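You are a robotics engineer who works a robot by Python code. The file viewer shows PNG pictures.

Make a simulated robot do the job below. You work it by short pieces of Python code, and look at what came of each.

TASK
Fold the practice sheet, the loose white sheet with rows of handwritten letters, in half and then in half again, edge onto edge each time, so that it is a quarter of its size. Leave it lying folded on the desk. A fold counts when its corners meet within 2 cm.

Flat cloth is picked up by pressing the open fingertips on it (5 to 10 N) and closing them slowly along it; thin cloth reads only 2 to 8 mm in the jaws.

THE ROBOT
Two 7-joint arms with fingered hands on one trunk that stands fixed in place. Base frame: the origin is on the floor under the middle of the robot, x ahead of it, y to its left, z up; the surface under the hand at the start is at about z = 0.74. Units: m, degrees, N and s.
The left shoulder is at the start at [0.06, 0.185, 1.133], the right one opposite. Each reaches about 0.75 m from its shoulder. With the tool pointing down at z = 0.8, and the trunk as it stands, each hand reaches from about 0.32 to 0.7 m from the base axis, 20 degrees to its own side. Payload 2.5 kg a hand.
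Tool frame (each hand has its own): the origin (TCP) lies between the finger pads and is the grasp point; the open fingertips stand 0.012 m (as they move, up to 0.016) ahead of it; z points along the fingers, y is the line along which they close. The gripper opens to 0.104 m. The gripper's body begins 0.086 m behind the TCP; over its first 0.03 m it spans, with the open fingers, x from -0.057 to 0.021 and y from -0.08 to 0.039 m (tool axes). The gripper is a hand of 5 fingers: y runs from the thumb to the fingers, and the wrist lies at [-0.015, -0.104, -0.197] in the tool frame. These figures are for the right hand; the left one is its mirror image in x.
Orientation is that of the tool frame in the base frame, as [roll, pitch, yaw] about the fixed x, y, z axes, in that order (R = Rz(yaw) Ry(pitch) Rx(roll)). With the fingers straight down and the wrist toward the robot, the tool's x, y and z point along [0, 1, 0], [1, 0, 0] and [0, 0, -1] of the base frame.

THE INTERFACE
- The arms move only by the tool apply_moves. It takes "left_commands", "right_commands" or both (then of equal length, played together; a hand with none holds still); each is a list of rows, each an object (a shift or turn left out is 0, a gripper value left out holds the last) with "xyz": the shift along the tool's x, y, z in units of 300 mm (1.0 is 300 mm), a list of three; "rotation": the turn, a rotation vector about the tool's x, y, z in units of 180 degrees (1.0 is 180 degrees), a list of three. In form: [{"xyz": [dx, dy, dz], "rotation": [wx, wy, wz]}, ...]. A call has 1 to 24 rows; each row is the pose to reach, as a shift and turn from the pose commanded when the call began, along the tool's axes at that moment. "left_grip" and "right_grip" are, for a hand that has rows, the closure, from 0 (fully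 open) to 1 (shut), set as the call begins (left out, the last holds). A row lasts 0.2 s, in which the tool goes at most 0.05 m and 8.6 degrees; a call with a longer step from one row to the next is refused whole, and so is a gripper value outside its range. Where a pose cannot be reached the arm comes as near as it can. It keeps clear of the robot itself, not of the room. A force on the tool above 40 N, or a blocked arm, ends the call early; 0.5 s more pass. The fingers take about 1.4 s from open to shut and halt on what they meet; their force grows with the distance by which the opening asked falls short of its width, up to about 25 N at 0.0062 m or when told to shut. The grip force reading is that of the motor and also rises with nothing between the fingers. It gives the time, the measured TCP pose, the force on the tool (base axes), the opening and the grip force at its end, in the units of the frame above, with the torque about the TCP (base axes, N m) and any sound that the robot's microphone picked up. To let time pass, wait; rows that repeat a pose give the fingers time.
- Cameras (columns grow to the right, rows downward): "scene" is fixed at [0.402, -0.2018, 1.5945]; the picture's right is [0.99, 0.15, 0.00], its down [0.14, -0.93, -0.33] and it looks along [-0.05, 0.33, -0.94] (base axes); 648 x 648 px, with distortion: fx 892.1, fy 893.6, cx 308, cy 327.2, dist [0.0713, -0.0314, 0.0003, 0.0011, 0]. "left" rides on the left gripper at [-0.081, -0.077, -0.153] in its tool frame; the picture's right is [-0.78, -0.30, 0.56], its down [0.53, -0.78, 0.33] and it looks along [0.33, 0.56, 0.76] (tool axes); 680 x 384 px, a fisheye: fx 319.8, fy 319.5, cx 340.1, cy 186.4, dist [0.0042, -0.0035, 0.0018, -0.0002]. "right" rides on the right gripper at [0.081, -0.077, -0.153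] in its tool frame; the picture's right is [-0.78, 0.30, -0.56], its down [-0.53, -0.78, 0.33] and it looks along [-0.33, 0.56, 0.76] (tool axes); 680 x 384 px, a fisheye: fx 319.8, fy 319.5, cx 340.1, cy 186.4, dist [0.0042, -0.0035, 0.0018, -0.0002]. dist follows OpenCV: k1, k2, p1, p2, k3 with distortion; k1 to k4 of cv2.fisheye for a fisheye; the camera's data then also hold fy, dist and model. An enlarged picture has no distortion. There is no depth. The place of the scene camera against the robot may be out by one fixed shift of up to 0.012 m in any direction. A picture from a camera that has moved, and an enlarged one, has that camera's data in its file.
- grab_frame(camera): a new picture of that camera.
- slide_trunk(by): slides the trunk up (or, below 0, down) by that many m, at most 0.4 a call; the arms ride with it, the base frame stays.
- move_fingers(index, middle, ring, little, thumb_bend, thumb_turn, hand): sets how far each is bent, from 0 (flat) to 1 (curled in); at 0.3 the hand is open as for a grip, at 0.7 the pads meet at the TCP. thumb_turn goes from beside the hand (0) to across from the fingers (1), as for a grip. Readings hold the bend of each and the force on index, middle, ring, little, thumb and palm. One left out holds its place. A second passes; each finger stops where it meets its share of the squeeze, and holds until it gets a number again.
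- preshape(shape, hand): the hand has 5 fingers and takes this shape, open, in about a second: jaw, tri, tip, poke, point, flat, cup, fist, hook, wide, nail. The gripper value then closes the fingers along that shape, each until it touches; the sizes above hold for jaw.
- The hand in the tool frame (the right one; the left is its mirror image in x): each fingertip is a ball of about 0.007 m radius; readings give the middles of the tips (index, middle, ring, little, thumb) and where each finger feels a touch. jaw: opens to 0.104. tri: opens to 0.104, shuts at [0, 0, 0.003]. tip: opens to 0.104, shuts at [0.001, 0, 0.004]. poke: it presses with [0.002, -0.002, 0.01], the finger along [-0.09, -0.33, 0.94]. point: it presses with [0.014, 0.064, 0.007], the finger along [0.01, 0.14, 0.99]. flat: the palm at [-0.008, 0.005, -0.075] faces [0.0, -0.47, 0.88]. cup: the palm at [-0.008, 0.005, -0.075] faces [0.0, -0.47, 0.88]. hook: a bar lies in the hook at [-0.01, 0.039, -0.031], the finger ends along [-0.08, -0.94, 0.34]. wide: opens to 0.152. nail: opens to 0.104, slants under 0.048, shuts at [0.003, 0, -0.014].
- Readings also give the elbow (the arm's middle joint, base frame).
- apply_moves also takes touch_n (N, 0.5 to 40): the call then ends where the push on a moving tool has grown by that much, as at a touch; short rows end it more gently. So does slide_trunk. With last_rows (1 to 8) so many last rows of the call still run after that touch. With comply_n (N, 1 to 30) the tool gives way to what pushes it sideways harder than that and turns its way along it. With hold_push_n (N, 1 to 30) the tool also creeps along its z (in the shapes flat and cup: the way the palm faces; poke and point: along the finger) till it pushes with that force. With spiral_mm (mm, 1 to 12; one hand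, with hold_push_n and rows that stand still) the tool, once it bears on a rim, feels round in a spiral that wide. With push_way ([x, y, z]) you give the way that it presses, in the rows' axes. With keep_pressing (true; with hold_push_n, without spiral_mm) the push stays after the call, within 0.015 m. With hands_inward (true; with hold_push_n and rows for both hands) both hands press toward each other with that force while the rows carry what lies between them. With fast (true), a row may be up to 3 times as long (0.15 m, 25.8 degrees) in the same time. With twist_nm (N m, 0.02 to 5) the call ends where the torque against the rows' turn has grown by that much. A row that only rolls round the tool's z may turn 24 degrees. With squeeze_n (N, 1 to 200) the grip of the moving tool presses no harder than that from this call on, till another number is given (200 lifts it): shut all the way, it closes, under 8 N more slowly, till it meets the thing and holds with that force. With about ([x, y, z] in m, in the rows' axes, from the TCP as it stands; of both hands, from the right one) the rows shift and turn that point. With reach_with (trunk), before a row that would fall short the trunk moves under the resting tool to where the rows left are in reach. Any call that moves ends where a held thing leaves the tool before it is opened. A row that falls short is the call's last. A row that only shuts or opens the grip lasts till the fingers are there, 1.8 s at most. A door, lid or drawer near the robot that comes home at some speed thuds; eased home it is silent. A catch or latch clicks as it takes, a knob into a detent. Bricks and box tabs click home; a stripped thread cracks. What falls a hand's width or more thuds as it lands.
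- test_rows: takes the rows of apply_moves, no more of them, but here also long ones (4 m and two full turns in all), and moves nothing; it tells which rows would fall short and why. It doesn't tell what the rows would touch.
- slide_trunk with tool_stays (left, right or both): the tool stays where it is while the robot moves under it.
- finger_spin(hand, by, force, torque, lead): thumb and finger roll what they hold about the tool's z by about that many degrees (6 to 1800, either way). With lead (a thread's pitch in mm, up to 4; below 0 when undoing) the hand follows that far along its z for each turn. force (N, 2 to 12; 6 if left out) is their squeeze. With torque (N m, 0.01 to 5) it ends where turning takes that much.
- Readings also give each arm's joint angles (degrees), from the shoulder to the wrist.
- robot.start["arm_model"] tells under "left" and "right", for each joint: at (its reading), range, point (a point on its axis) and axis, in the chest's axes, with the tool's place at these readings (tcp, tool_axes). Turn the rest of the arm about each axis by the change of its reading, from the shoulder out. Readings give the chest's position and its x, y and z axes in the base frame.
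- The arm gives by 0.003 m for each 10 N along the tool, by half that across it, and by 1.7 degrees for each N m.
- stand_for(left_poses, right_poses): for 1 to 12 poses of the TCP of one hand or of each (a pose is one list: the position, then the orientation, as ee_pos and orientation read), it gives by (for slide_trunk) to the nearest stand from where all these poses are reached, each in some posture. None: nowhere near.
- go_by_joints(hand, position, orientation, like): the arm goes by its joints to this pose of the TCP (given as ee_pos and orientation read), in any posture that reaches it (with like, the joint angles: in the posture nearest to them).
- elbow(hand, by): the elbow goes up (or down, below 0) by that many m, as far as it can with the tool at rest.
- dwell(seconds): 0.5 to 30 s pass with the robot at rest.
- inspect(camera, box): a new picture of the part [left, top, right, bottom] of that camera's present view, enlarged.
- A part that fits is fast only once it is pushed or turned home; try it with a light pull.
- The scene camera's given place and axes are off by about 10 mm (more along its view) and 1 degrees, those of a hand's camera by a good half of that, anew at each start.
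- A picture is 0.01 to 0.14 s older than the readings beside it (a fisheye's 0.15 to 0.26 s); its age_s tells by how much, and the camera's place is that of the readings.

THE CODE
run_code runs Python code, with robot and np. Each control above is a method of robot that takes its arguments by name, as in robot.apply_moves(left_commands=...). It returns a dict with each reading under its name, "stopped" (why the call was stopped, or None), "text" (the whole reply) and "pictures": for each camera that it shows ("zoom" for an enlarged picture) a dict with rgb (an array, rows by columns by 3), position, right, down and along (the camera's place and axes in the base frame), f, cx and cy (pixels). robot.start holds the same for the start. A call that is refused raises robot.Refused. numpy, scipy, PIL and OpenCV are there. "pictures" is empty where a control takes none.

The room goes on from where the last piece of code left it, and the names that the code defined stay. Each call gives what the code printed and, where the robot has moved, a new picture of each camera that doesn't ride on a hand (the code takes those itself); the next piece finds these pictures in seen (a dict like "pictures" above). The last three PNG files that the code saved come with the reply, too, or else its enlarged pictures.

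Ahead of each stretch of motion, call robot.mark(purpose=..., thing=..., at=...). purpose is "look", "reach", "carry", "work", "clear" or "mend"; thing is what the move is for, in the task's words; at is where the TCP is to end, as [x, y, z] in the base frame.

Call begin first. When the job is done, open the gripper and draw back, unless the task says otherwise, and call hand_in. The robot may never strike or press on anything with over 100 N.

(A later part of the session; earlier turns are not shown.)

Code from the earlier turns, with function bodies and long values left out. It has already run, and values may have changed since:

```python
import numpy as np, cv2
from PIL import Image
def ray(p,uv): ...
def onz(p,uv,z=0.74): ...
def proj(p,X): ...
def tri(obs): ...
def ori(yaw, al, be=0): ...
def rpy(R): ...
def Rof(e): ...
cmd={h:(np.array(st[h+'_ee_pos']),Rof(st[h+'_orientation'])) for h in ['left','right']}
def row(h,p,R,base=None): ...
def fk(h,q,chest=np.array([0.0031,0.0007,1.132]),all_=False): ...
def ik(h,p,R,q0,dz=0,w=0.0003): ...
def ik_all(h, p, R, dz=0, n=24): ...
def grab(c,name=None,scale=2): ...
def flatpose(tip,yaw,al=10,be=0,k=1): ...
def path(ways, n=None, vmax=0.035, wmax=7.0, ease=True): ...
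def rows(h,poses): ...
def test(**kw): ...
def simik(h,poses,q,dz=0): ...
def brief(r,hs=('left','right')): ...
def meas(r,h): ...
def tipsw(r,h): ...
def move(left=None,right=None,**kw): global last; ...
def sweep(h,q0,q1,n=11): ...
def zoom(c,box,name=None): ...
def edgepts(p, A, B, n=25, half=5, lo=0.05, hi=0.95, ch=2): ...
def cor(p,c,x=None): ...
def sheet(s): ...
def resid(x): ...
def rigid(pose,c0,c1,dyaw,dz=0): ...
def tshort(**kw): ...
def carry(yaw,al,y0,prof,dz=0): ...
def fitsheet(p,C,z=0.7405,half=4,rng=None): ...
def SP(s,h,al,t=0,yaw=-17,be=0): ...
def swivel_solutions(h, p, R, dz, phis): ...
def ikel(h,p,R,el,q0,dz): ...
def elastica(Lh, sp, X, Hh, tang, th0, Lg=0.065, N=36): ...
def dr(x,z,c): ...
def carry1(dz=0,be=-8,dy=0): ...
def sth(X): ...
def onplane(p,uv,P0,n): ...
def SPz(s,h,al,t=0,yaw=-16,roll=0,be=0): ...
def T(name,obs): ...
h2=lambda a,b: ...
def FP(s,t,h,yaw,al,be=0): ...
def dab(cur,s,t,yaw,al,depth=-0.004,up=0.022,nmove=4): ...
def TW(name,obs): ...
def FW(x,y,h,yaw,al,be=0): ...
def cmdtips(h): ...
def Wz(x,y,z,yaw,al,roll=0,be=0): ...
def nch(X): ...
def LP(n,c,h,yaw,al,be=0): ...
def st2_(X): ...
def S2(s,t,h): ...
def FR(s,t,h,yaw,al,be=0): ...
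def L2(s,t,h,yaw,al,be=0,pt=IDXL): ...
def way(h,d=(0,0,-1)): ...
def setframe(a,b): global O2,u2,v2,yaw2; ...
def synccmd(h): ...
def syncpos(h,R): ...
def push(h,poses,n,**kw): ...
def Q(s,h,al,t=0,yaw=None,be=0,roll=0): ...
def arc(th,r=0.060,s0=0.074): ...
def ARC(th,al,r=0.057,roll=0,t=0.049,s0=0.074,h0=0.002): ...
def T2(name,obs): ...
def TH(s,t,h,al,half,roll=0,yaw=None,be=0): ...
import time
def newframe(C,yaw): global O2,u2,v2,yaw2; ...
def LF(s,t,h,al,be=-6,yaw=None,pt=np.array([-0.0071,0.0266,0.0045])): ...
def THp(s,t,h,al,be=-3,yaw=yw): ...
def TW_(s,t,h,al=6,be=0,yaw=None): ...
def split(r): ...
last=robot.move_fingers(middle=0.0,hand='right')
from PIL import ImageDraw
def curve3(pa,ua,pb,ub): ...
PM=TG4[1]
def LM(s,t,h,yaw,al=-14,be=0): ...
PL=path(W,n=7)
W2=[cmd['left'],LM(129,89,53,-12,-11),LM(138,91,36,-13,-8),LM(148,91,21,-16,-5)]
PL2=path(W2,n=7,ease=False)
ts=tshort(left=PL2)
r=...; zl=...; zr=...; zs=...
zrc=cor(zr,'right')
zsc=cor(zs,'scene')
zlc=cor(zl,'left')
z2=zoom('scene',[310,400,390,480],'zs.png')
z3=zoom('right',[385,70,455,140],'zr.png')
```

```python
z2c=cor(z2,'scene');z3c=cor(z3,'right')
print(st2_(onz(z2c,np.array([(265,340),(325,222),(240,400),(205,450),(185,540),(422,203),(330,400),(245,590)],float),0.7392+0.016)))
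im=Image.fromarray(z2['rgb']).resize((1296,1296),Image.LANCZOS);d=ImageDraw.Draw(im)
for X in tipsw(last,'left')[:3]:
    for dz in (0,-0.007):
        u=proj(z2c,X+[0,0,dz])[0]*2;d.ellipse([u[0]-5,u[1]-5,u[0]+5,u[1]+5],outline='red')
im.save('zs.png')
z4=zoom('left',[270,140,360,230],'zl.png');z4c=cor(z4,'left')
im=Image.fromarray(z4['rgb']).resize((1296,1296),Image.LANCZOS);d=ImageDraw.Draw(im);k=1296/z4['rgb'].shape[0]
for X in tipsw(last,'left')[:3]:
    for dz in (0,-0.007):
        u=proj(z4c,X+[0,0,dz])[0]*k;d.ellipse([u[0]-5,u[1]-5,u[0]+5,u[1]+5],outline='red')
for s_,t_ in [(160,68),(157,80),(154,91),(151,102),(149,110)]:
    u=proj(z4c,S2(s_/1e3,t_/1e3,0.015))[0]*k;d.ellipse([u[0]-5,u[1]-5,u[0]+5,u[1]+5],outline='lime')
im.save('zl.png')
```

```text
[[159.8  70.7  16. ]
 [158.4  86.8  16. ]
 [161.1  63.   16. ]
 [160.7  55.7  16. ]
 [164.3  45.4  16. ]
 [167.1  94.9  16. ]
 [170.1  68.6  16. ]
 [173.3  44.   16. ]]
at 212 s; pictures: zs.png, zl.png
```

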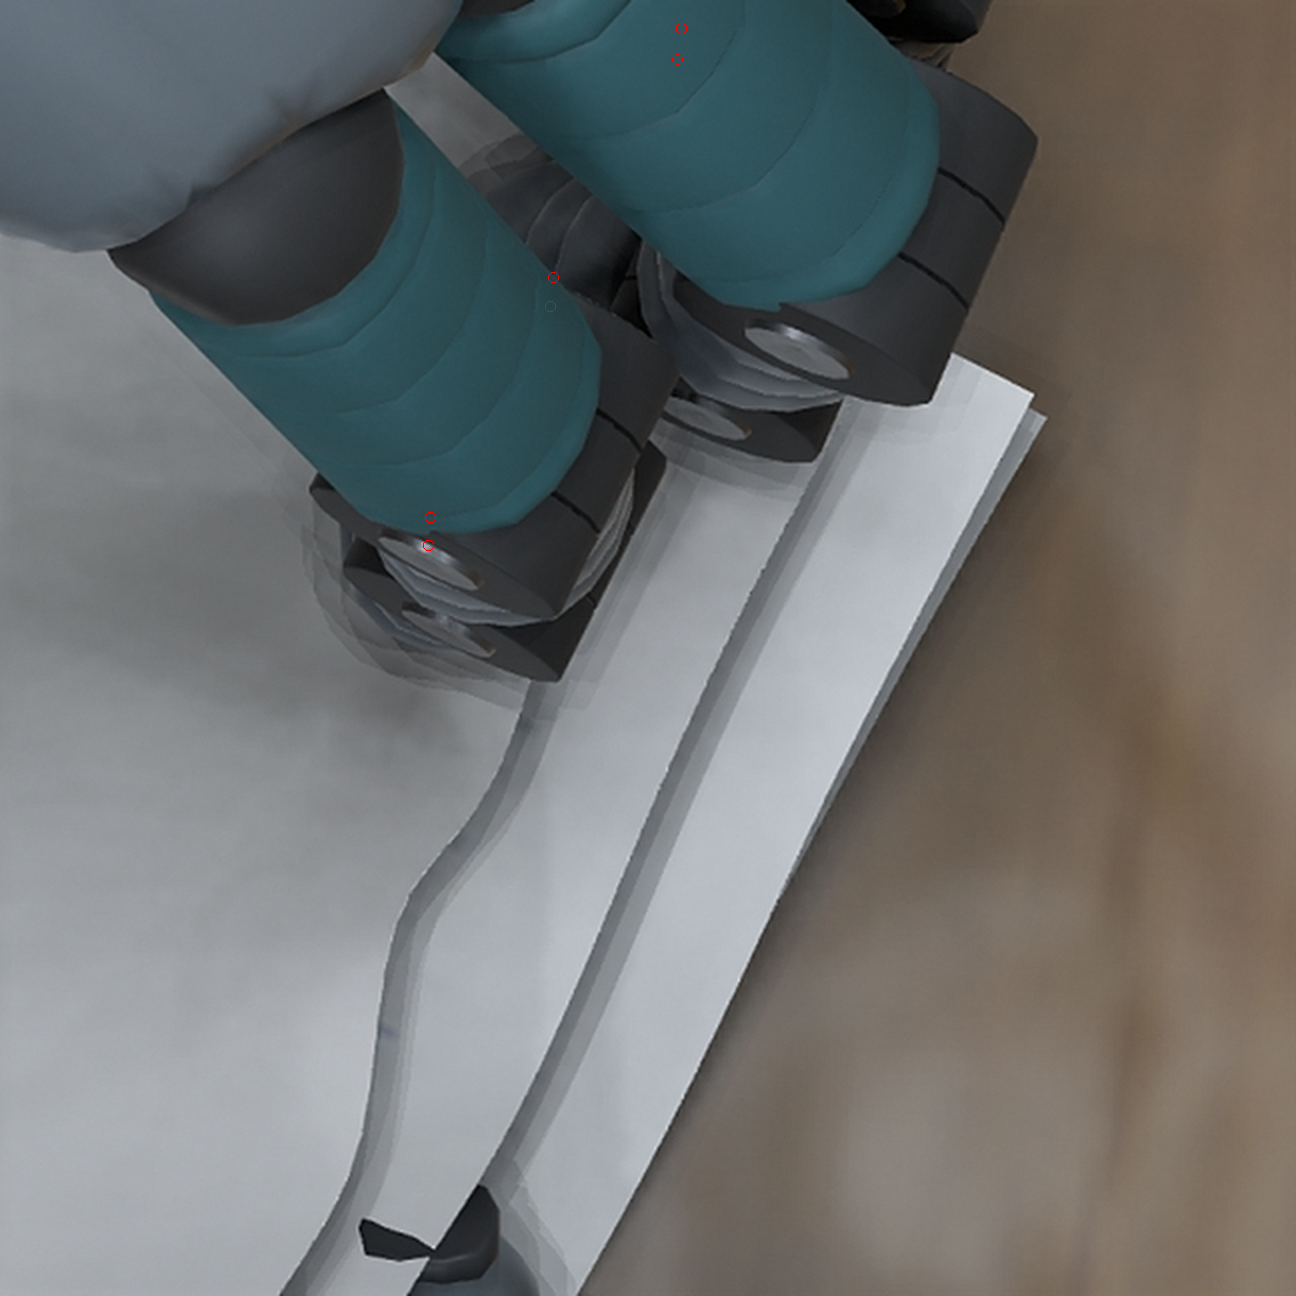

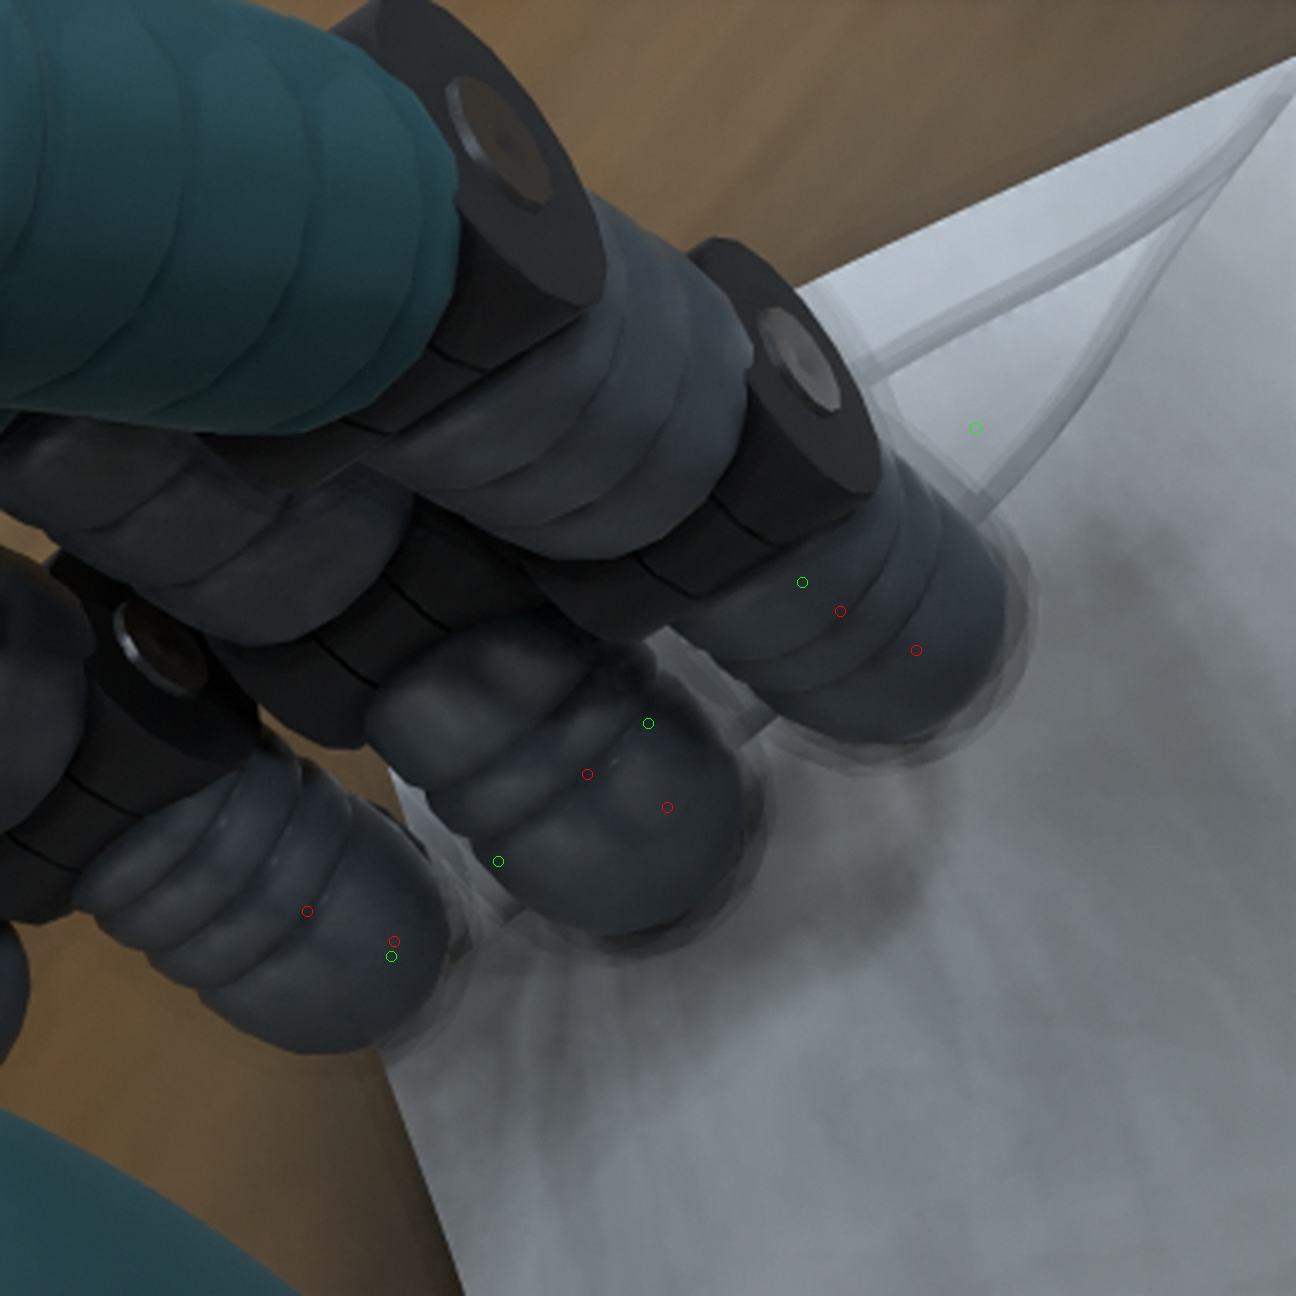

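```python
k=1296/z4['rgb'].shape[0]
e4=np.array([(1296,85),(1230,180),(1170,260),(1110,360),(1050,450),(980,525),(775,718),(742,750),(520,918),(452,965)],float)/k
print(curve3(z2c,[(265,340),(255,375),(240,400),(205,450),(190,520),(182,570)],z4c,e4))
for z in (0.010,0.013,0.016):
    print(z,st2_(onz(z4c,e4[4:],0.7392+z)).tolist())
e3=np.array([(1296,120),(1160,220),(1000,315),(875,385)],float)/k
print(curve3(z2c,[(290,490),(310,440),(330,400)],z4c,e3))
print(last['left_finger forces'],[ (k_,v) for k_,v in last.items() if 'touch' in k_])
```

```text
[[159.   72.3   8.2   0.1]
 [160.2  68.    8.7   0. ]
 [160.6  64.   11.    0.1]
 [160.8  55.5  17.1   0.1]
 [163.9  47.1  19.3   0.1]
 [165.8  42.9  19.1   2.6]]
0.01 [[159.8, 66.6, 10.0], [157.8, 71.6, 10.0], [153.5, 86.3, 10.0], [152.7, 88.8, 10.0], [150.1, 104.7, 10.0], [149.5, 109.7, 10.0]]
0.013 [[157.9, 65.2, 13.0], [156.0, 70.2, 13.0], [151.8, 84.7, 13.0], [151.0, 87.1, 13.0], [148.4, 102.8, 13.0], [147.9, 107.6, 13.0]]
0.016 [[156.1, 63.9, 16.0], [154.2, 68.8, 16.0], [150.1, 83.0, 16.0], [149.3, 85.4, 16.0], [146.8, 100.8, 16.0], [146.2, 105.6, 16.0]]
[[170.8  58.7   6.8   0. ]
 [169.9  64.8   8.2   0. ]
 [169.4  70.1   8.8   0. ]]
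[0.0, 0.0, 0.0, 0.1, 0.0, 0.1] [('right_touch', [None, None, [-0.0316, 0.0973, -0.019], None, None])]
at 212 s; pictures: none, as the robot has not moved
```

```python
P1=LM(143.5,90.5,17,-16,-4);P2=LM(140,90,11,-16,-3)
robot.mark(purpose='work',thing='top layer of the practice sheet',at=[float(x) for x in P2[0]])
r=move(left=[P1,P2])
r=push('left',[P2]*3,3)
time.sleep(0.3)
print(st2_(tipsw(r,'left')),st2_(cmdtips('left')))
def marks(z,c,name,pts=(),size=1200):
    zc=cor(z,c);k=size/z['rgb'].shape[1];im=Image.fromarray(z['rgb']).resize((size,int(z['rgb'].shape[0]*k)),Image.LANCZOS);d=ImageDraw.Draw(im)
    for X,col in pts:
        u=proj(zc,X)[0]*k;d.ellipse([u[0]-4,u[1]-4,u[0]+4,u[1]+4],outline=col)
    im.save(name);return zc,k
z4=zoom('left',[270,130,400,260]);z4c,k4=marks(z4,'left','zl.png',[(X-[0,0,0.007],'red') for X in tipsw(r,'left')[:3]])
zr=zoom('right',[305,0,485,145],'zr.png');zs=zoom('scene',[240,375,400,535],'zs.png')
```

```text
t 212.9 stopped None
left [0.3298, 0.0132, 0.7564] [-177.3, 0.1, 74.0] F [0.6, -0.6, 0.8] T [0.01, -0.05, 0.0] w 0.0813 g 0.0 ff [0.0, 0.0, 0.0, 0.1, 0.0, 0.1] q [65.1, 23.1, -121.9, 112.6, 11.8, -69.4, 104.7]
right [0.3892, -0.1542, 0.6969] [166.4, 4.3, -173.1] F [0.0, -1.3, 9.1] T [0.9, 0.08, 0.04] w 0.0401 g 0.1 ff [0.3, 0.1, 0.8, 0.0, 0.0, 0.0] q [25.9, 28.0, -33.0, 49.6, -86.0, 74.4, 65.4]
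["left joints allow a turn about the tool's z of: [210.0, -110.0]", 'chest position: [0.0031, -0.0005, 1.1958]']
t 213.6 stopped None
left [0.3302, 0.0122, 0.755] [-177.3, -0.1, 74.0] F [0.9, 1.0, 1.9] T [0.02, -0.07, 0.06] w 0.0811 g 0.0 ff [0.0, 0.0, 0.1, 0.0, 0.1, 0.0] q [64.8, 22.9, -121.8, 112.3, 11.6, -69.5, 104.7]
right [0.3892, -0.1541, 0.6967] [166.3, 4.3, -173.1] F [-0.2, -1.7, 9.1] T [0.94, 0.11, 0.03] w 0.0401 g 0.6 ff [0.3, 0.1, 0.8, 0.0, 0.1, 0.0] q [26.0, 27.9, -33.0, 49.2, -85.9, 74.5, 65.1]
["left joints allow a turn about the tool's z of: [210.0, -110.0]", 'chest position: [0.003, -0.0004, 1.1958]']
[[143.7  73.9   9.9]
 [142.   89.8   9.2]
 [141.1 106.4  13.6]
 [140.7 122.6  28.4]
 [ 48.9  68.2  14.7]] [[142.6  73.2   8.8]
 [140.   89.5   8.8]
 [139.6 105.7  12.8]
 [139.2 121.8  27.8]
 [ 47.3  67.3  14.8]]
at 214 s; pictures: scene, zl.png, zr.png, zs.png
```

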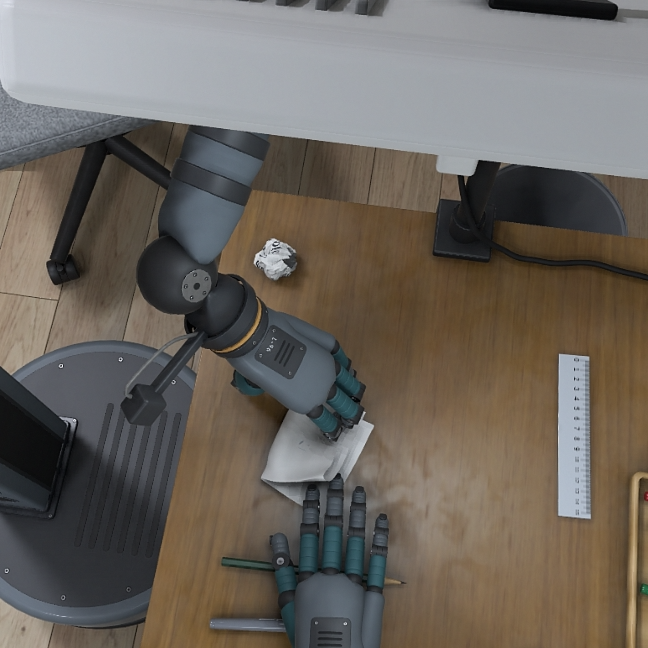

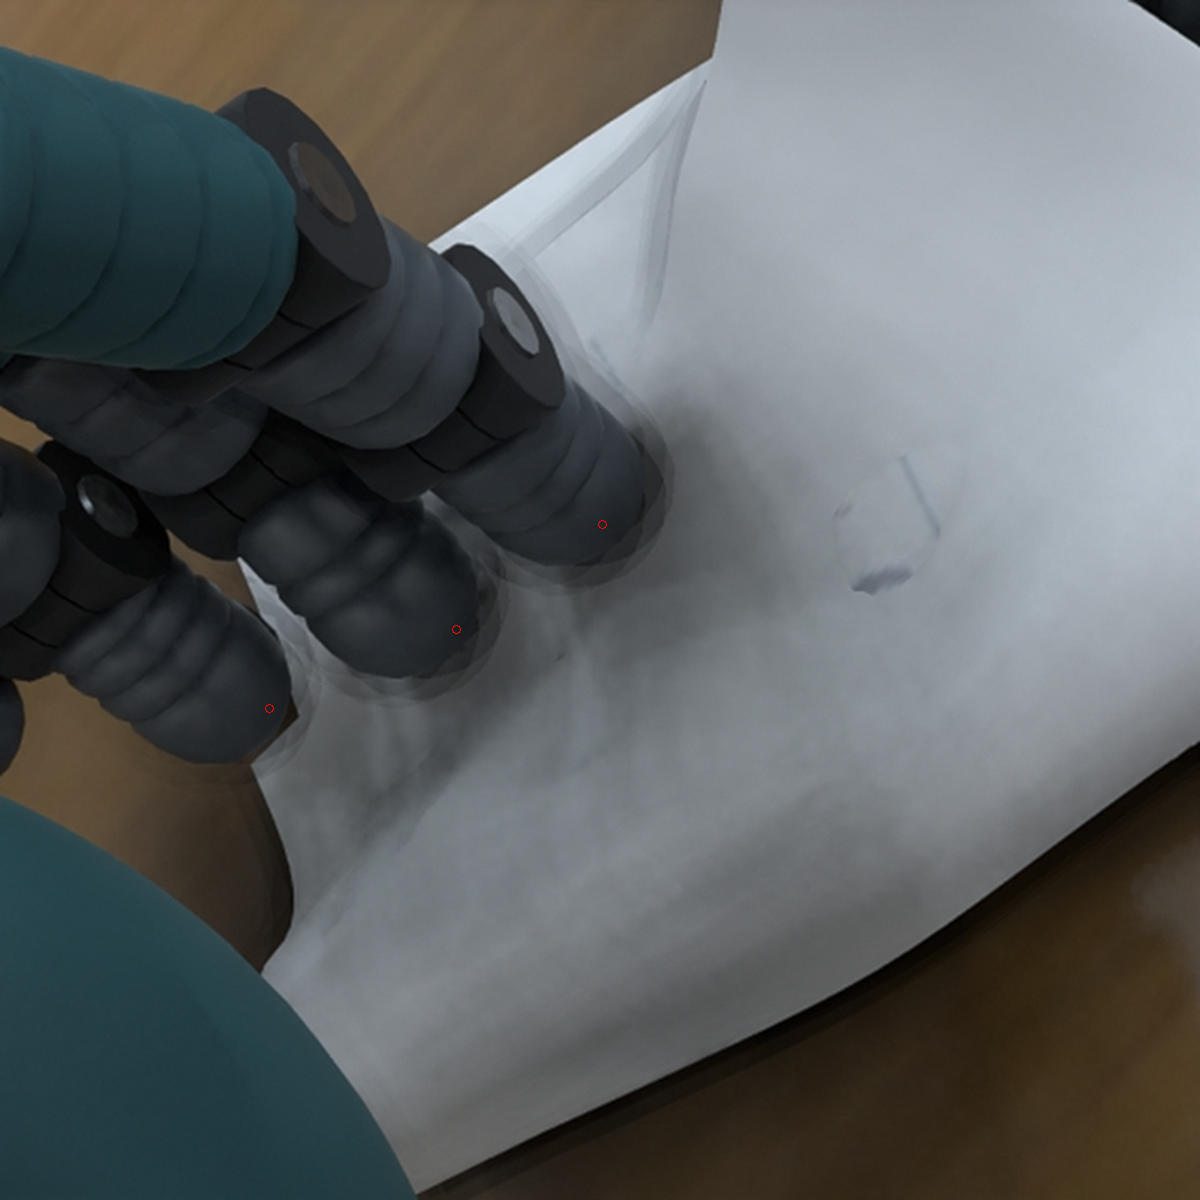

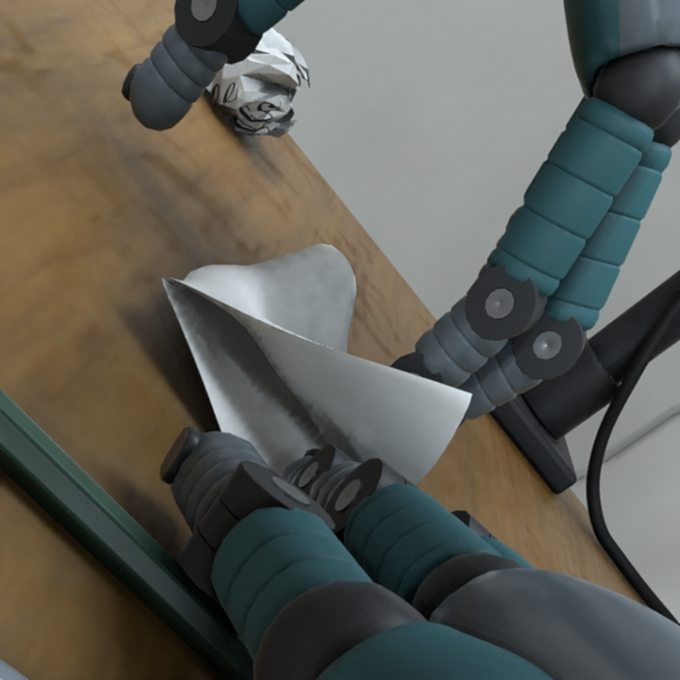

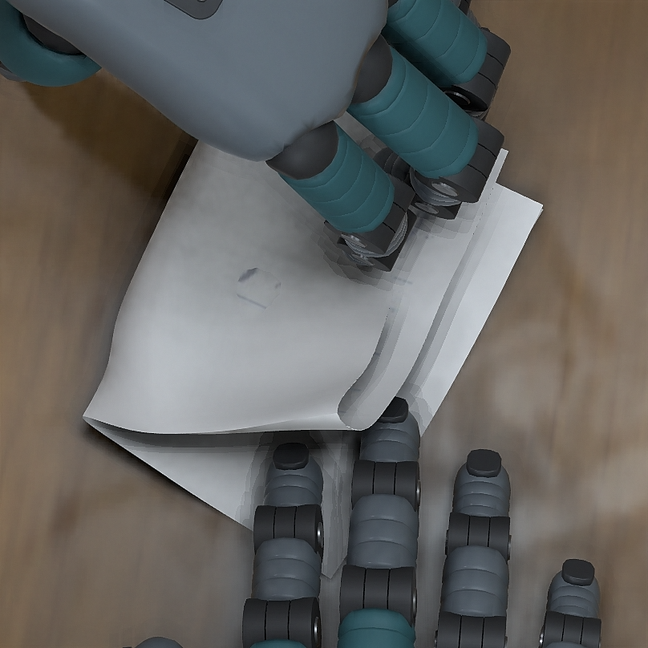

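```python
h0=st2_(cmd['left'][0]+cmd['left'][1]@PM)[0];print(h0)
P3=LM(156,84,h0[2],-24,-3)
robot.mark(purpose='work',thing='top layer of the practice sheet',at=[float(x) for x in P3[0]])
r=push('left',path([cmd['left'],P3],n=6,ease=False),2.5)
time.sleep(0.3)
print(st2_(tipsw(r,'left')),st2_(cmdtips('left')))
z4=zoom('left',[270,100,440,270]);z4c,k4=marks(z4,'left','zl.png',[(X-[0,0,0.007],'red') for X in tipsw(r,'left')[:3]])
zr=zoom('right',[305,0,485,145],'zr.png');zs=zoom('scene',[240,375,400,535],'zs.png')
```

```text
[140.5  89.6   9. ]
t 215.3 stopped None
left [0.3411, 0.0073, 0.7536] [-177.2, 0.0, 66.1] F [-0.6, 1.2, 2.3] T [-0.05, -0.08, 0.07] w 0.0812 g 0.0 ff [0.1, 0.0, 0.0, 0.0, 0.0, 0.0] q [67.8, 23.5, -122.9, 110.0, 12.8, -60.8, 98.2]
right [0.3892, -0.1542, 0.6966] [166.3, 4.3, -173.1] F [-0.4, -2.1, 8.9] T [0.94, 0.08, 0.05] w 0.0401 g 0.5 ff [0.3, 0.1, 0.9, 0.0, 0.1, 0.0] q [26.0, 27.8, -33.0, 49.1, -85.9, 74.5, 65.1]
["left joints allow a turn about the tool's z of: [190.0, -130.0]", 'chest position: [0.0027, -0.0004, 1.1958]']
[[156.4  66.8   8.1]
 [154.8  83.4   7.6]
 [157.1  99.8  12.1]
 [159.  116.   26.8]
 [ 60.6  74.7  13.4]] [[156.1  67.1   8.8]
 [155.3  84.1   8.8]
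 [157.2 100.2  12.8]
 [159.  116.2  27.8]
 [ 60.7  74.1  13.8]]
at 215 s; pictures: scene, zl.png, zr.png, zs.png
```

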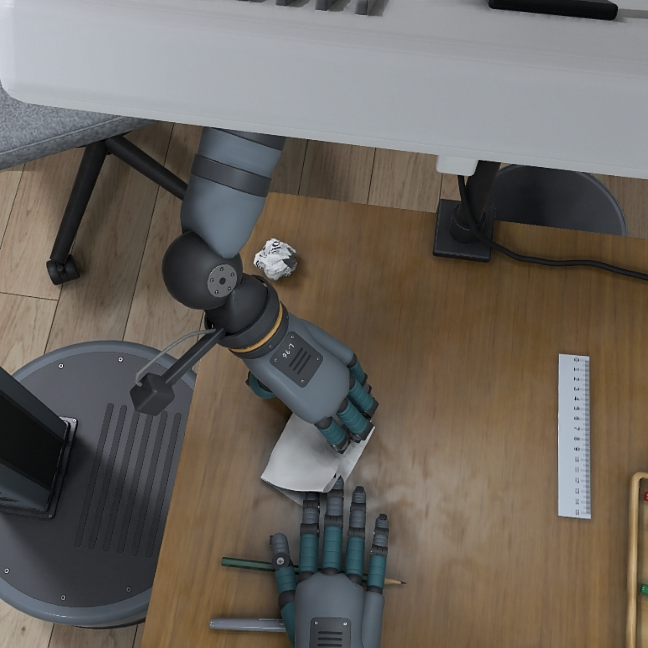

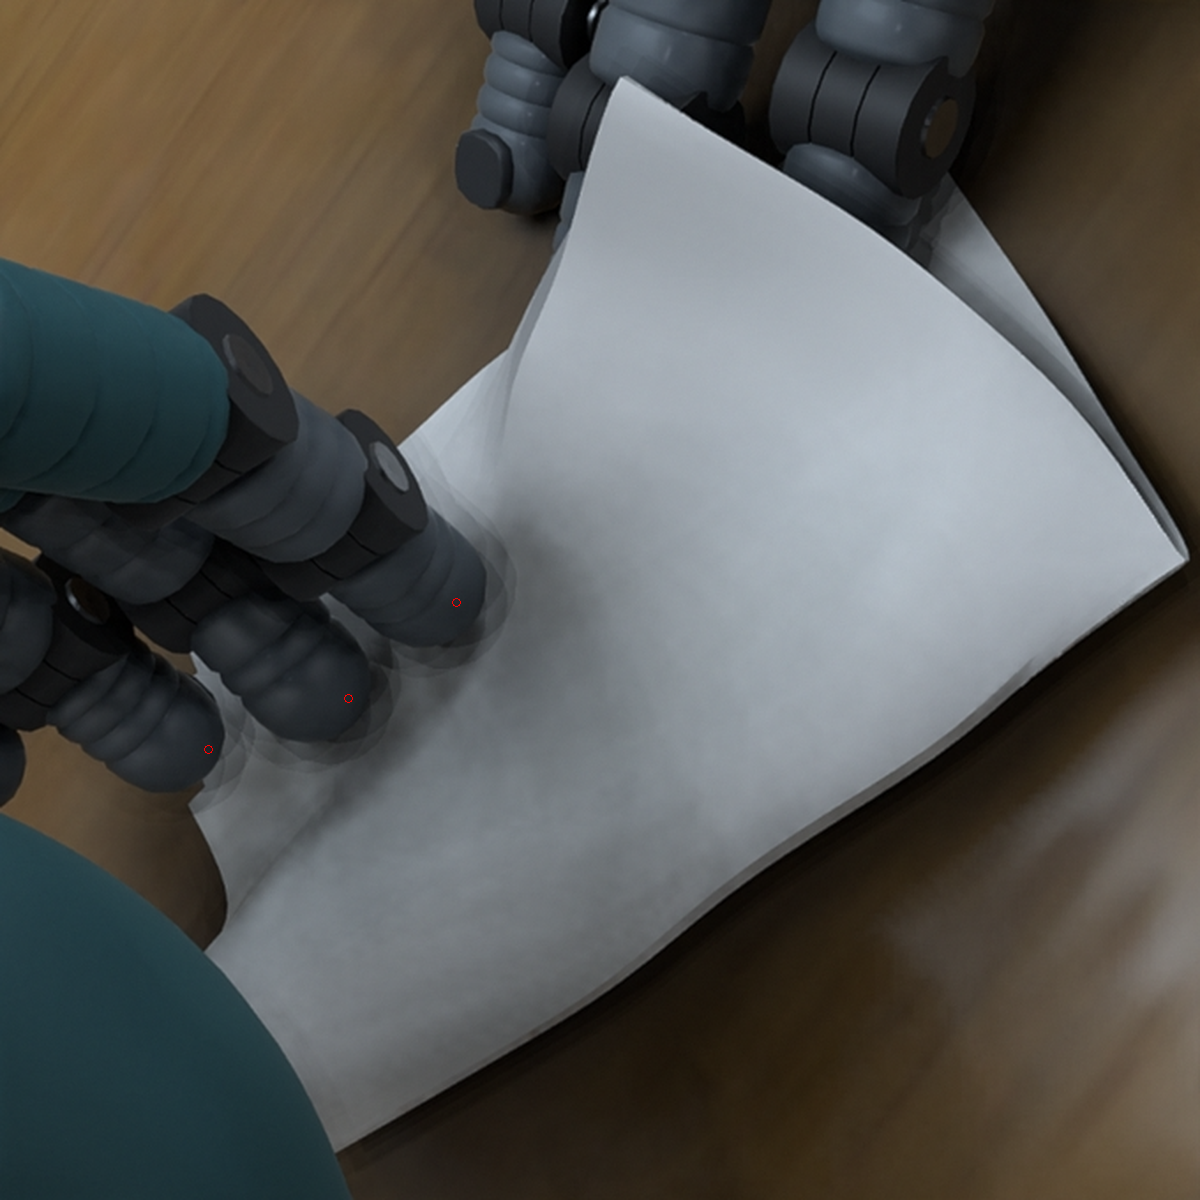

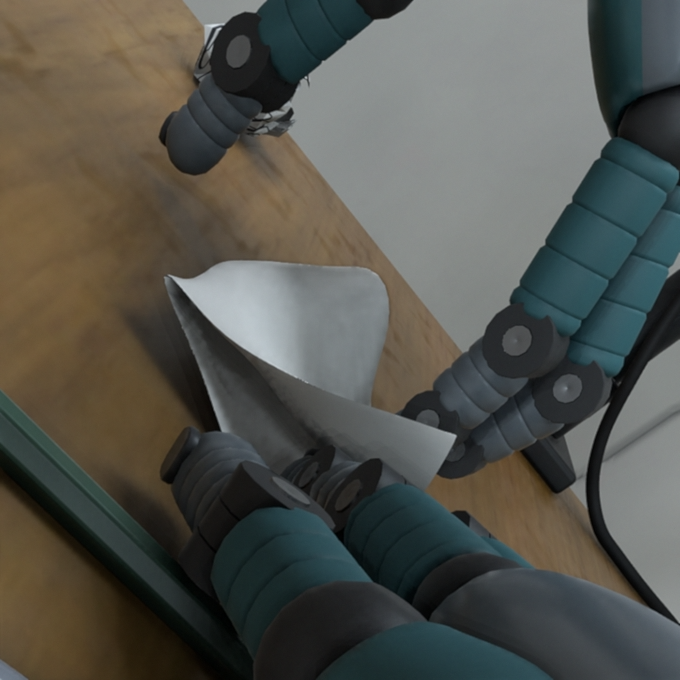

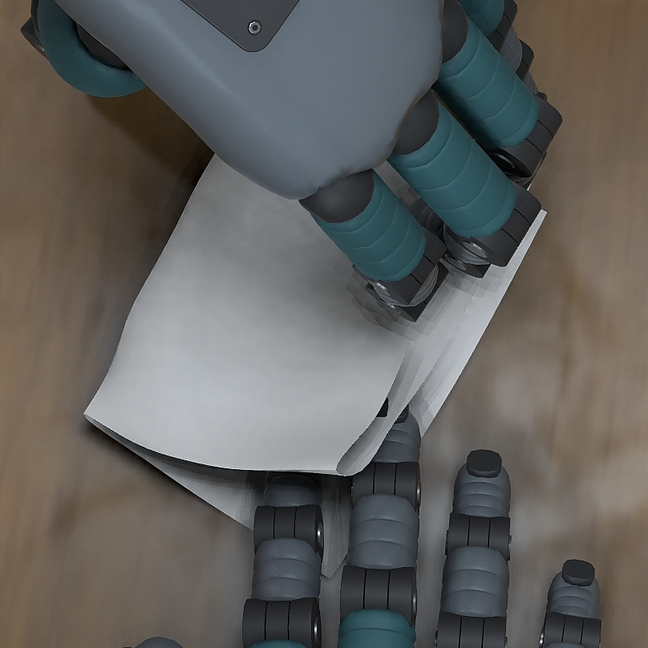

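```python
z2=zoom('scene',[315,410,385,500]);z2c,k2=marks(z2,'scene','zs.png',[(S2(s/1e3,t/1e3,0.003),'red' if s==180 else 'lime') for s in (160,170,180) for t in (40,50,60,70,80,90,100)],size=950)
z4=zoom('left',[275,135,365,225]);z4c,k4=marks(z4,'left','zl.png',[(S2(s/1e3,t/1e3,0.003),'red' if s==180 else 'lime') for s in (150,160,170,180) for t in (40,50,60,70,80,90,100,110)])
```

```text
at 215 s; pictures: zs.png, zl.png
```

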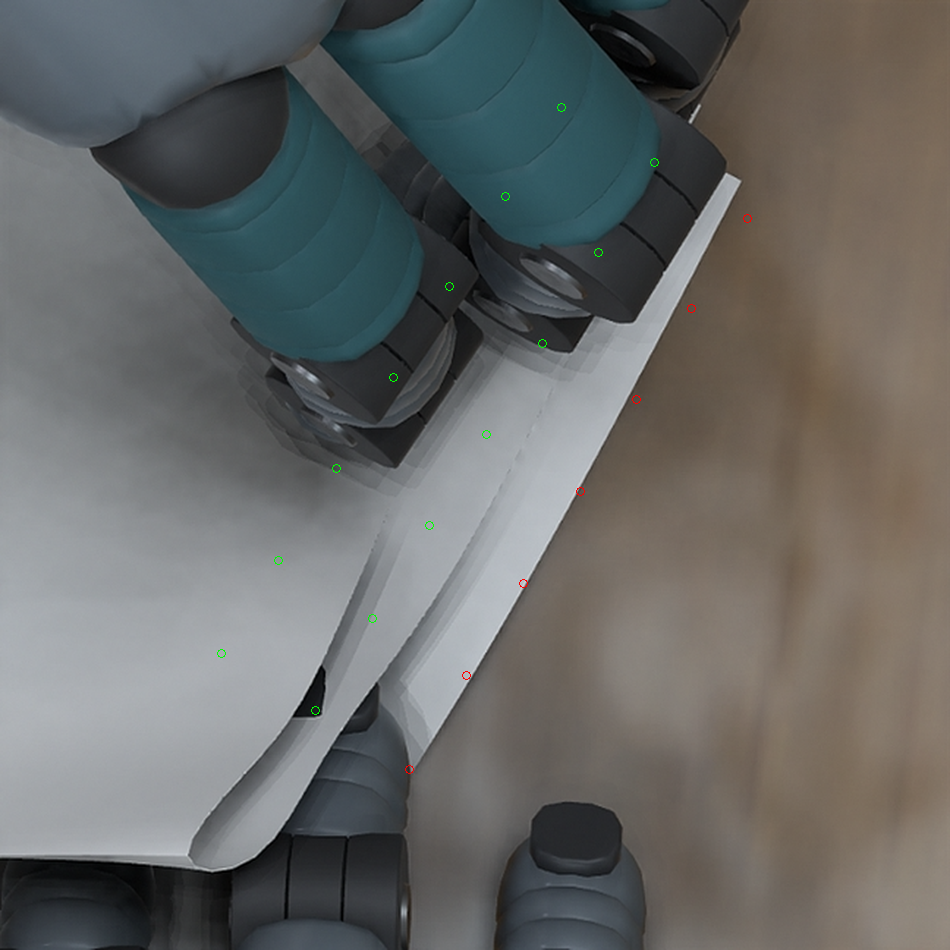

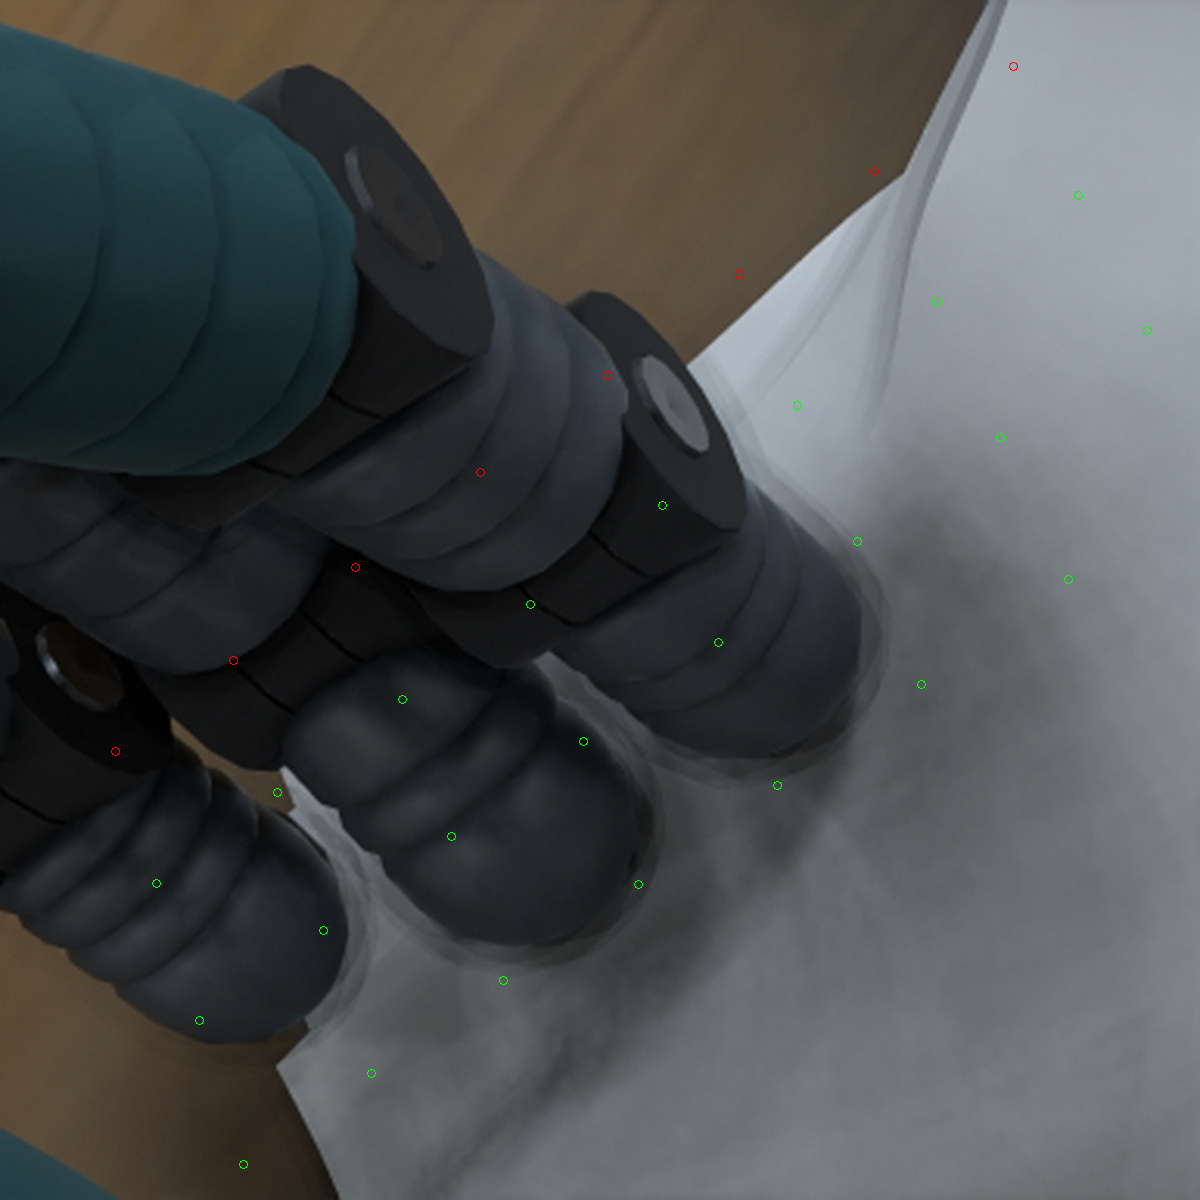

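```python
h0=st2_(cmd['left'][0]+cmd['left'][1]@PM)[0];print(h0)
P3=LM(168,82.5,h0[2],-32,-3)
PP=path([cmd['left'],P3],n=6,ease=False);ts=tshort(left=PP);print(ts)
robot.mark(purpose='work',thing='top layer of the practice sheet',at=[float(x) for x in P3[0]])
r=push('left',PP,2.5)
time.sleep(0.3)
print(st2_(tipsw(r,'left')),st2_(cmdtips('left')))
G=lambda ss,ts_,h=3:[(S2(s/1e3,t/1e3,h/1e3),'red' if s==180 else 'lime') for s in ss for t in ts_]
z4=zoom('left',[270,100,440,270]);z4c,k4=marks(z4,'left','zl.png',G((160,170,180),range(40,111,10)))
zr=zoom('right',[305,0,485,145],'zr.png');zs=zoom('scene',[240,375,400,535]);zsc,ks=marks(zs,'scene','zs.png',G((106,180),range(0,111,20)))
```

```text
[155.9  83.9   8.9]
every row is in reach
t 217.0 stopped None
left [0.3543, 0.0073, 0.7541] [-177.5, 0.0, 57.8] F [0.1, -0.3, 0.8] T [-0.04, -0.04, 0.0] w 0.0794 g 0.2 ff [0.0, 0.0, 0.0, 0.0, 0.0, 0.0] q [70.7, 24.5, -124.7, 107.4, 13.5, -51.2, 91.6]
right [0.3893, -0.154, 0.6966] [166.1, 4.3, -173.2] F [-0.4, -1.5, 9.0] T [0.85, 0.1, 0.03] w 0.0397 g 0.6 ff [0.2, 0.1, 0.8, 0.0, 0.0, 0.1] q [26.0, 27.9, -33.0, 49.3, -85.9, 74.5, 65.1]
["left joints allow a turn about the tool's z of: [170.0, -140.0]", 'chest position: [0.0031, -0.0005, 1.1957]']
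[[166.2  64.6   9.4]
 [168.   81.9   8.3]
 [172.6  97.8  12.8]
 [176.7 113.5  27.6]
 [ 73.4  86.8  13.6]] [[165.4  65.6   8.8]
 [166.9  82.5   8.8]
 [172.3  97.9  11.8]
 [176.4 113.8  26.8]
 [ 72.6  86.8  13.8]]
at 217 s; pictures: scene, zl.png, zr.png, zs.png
```

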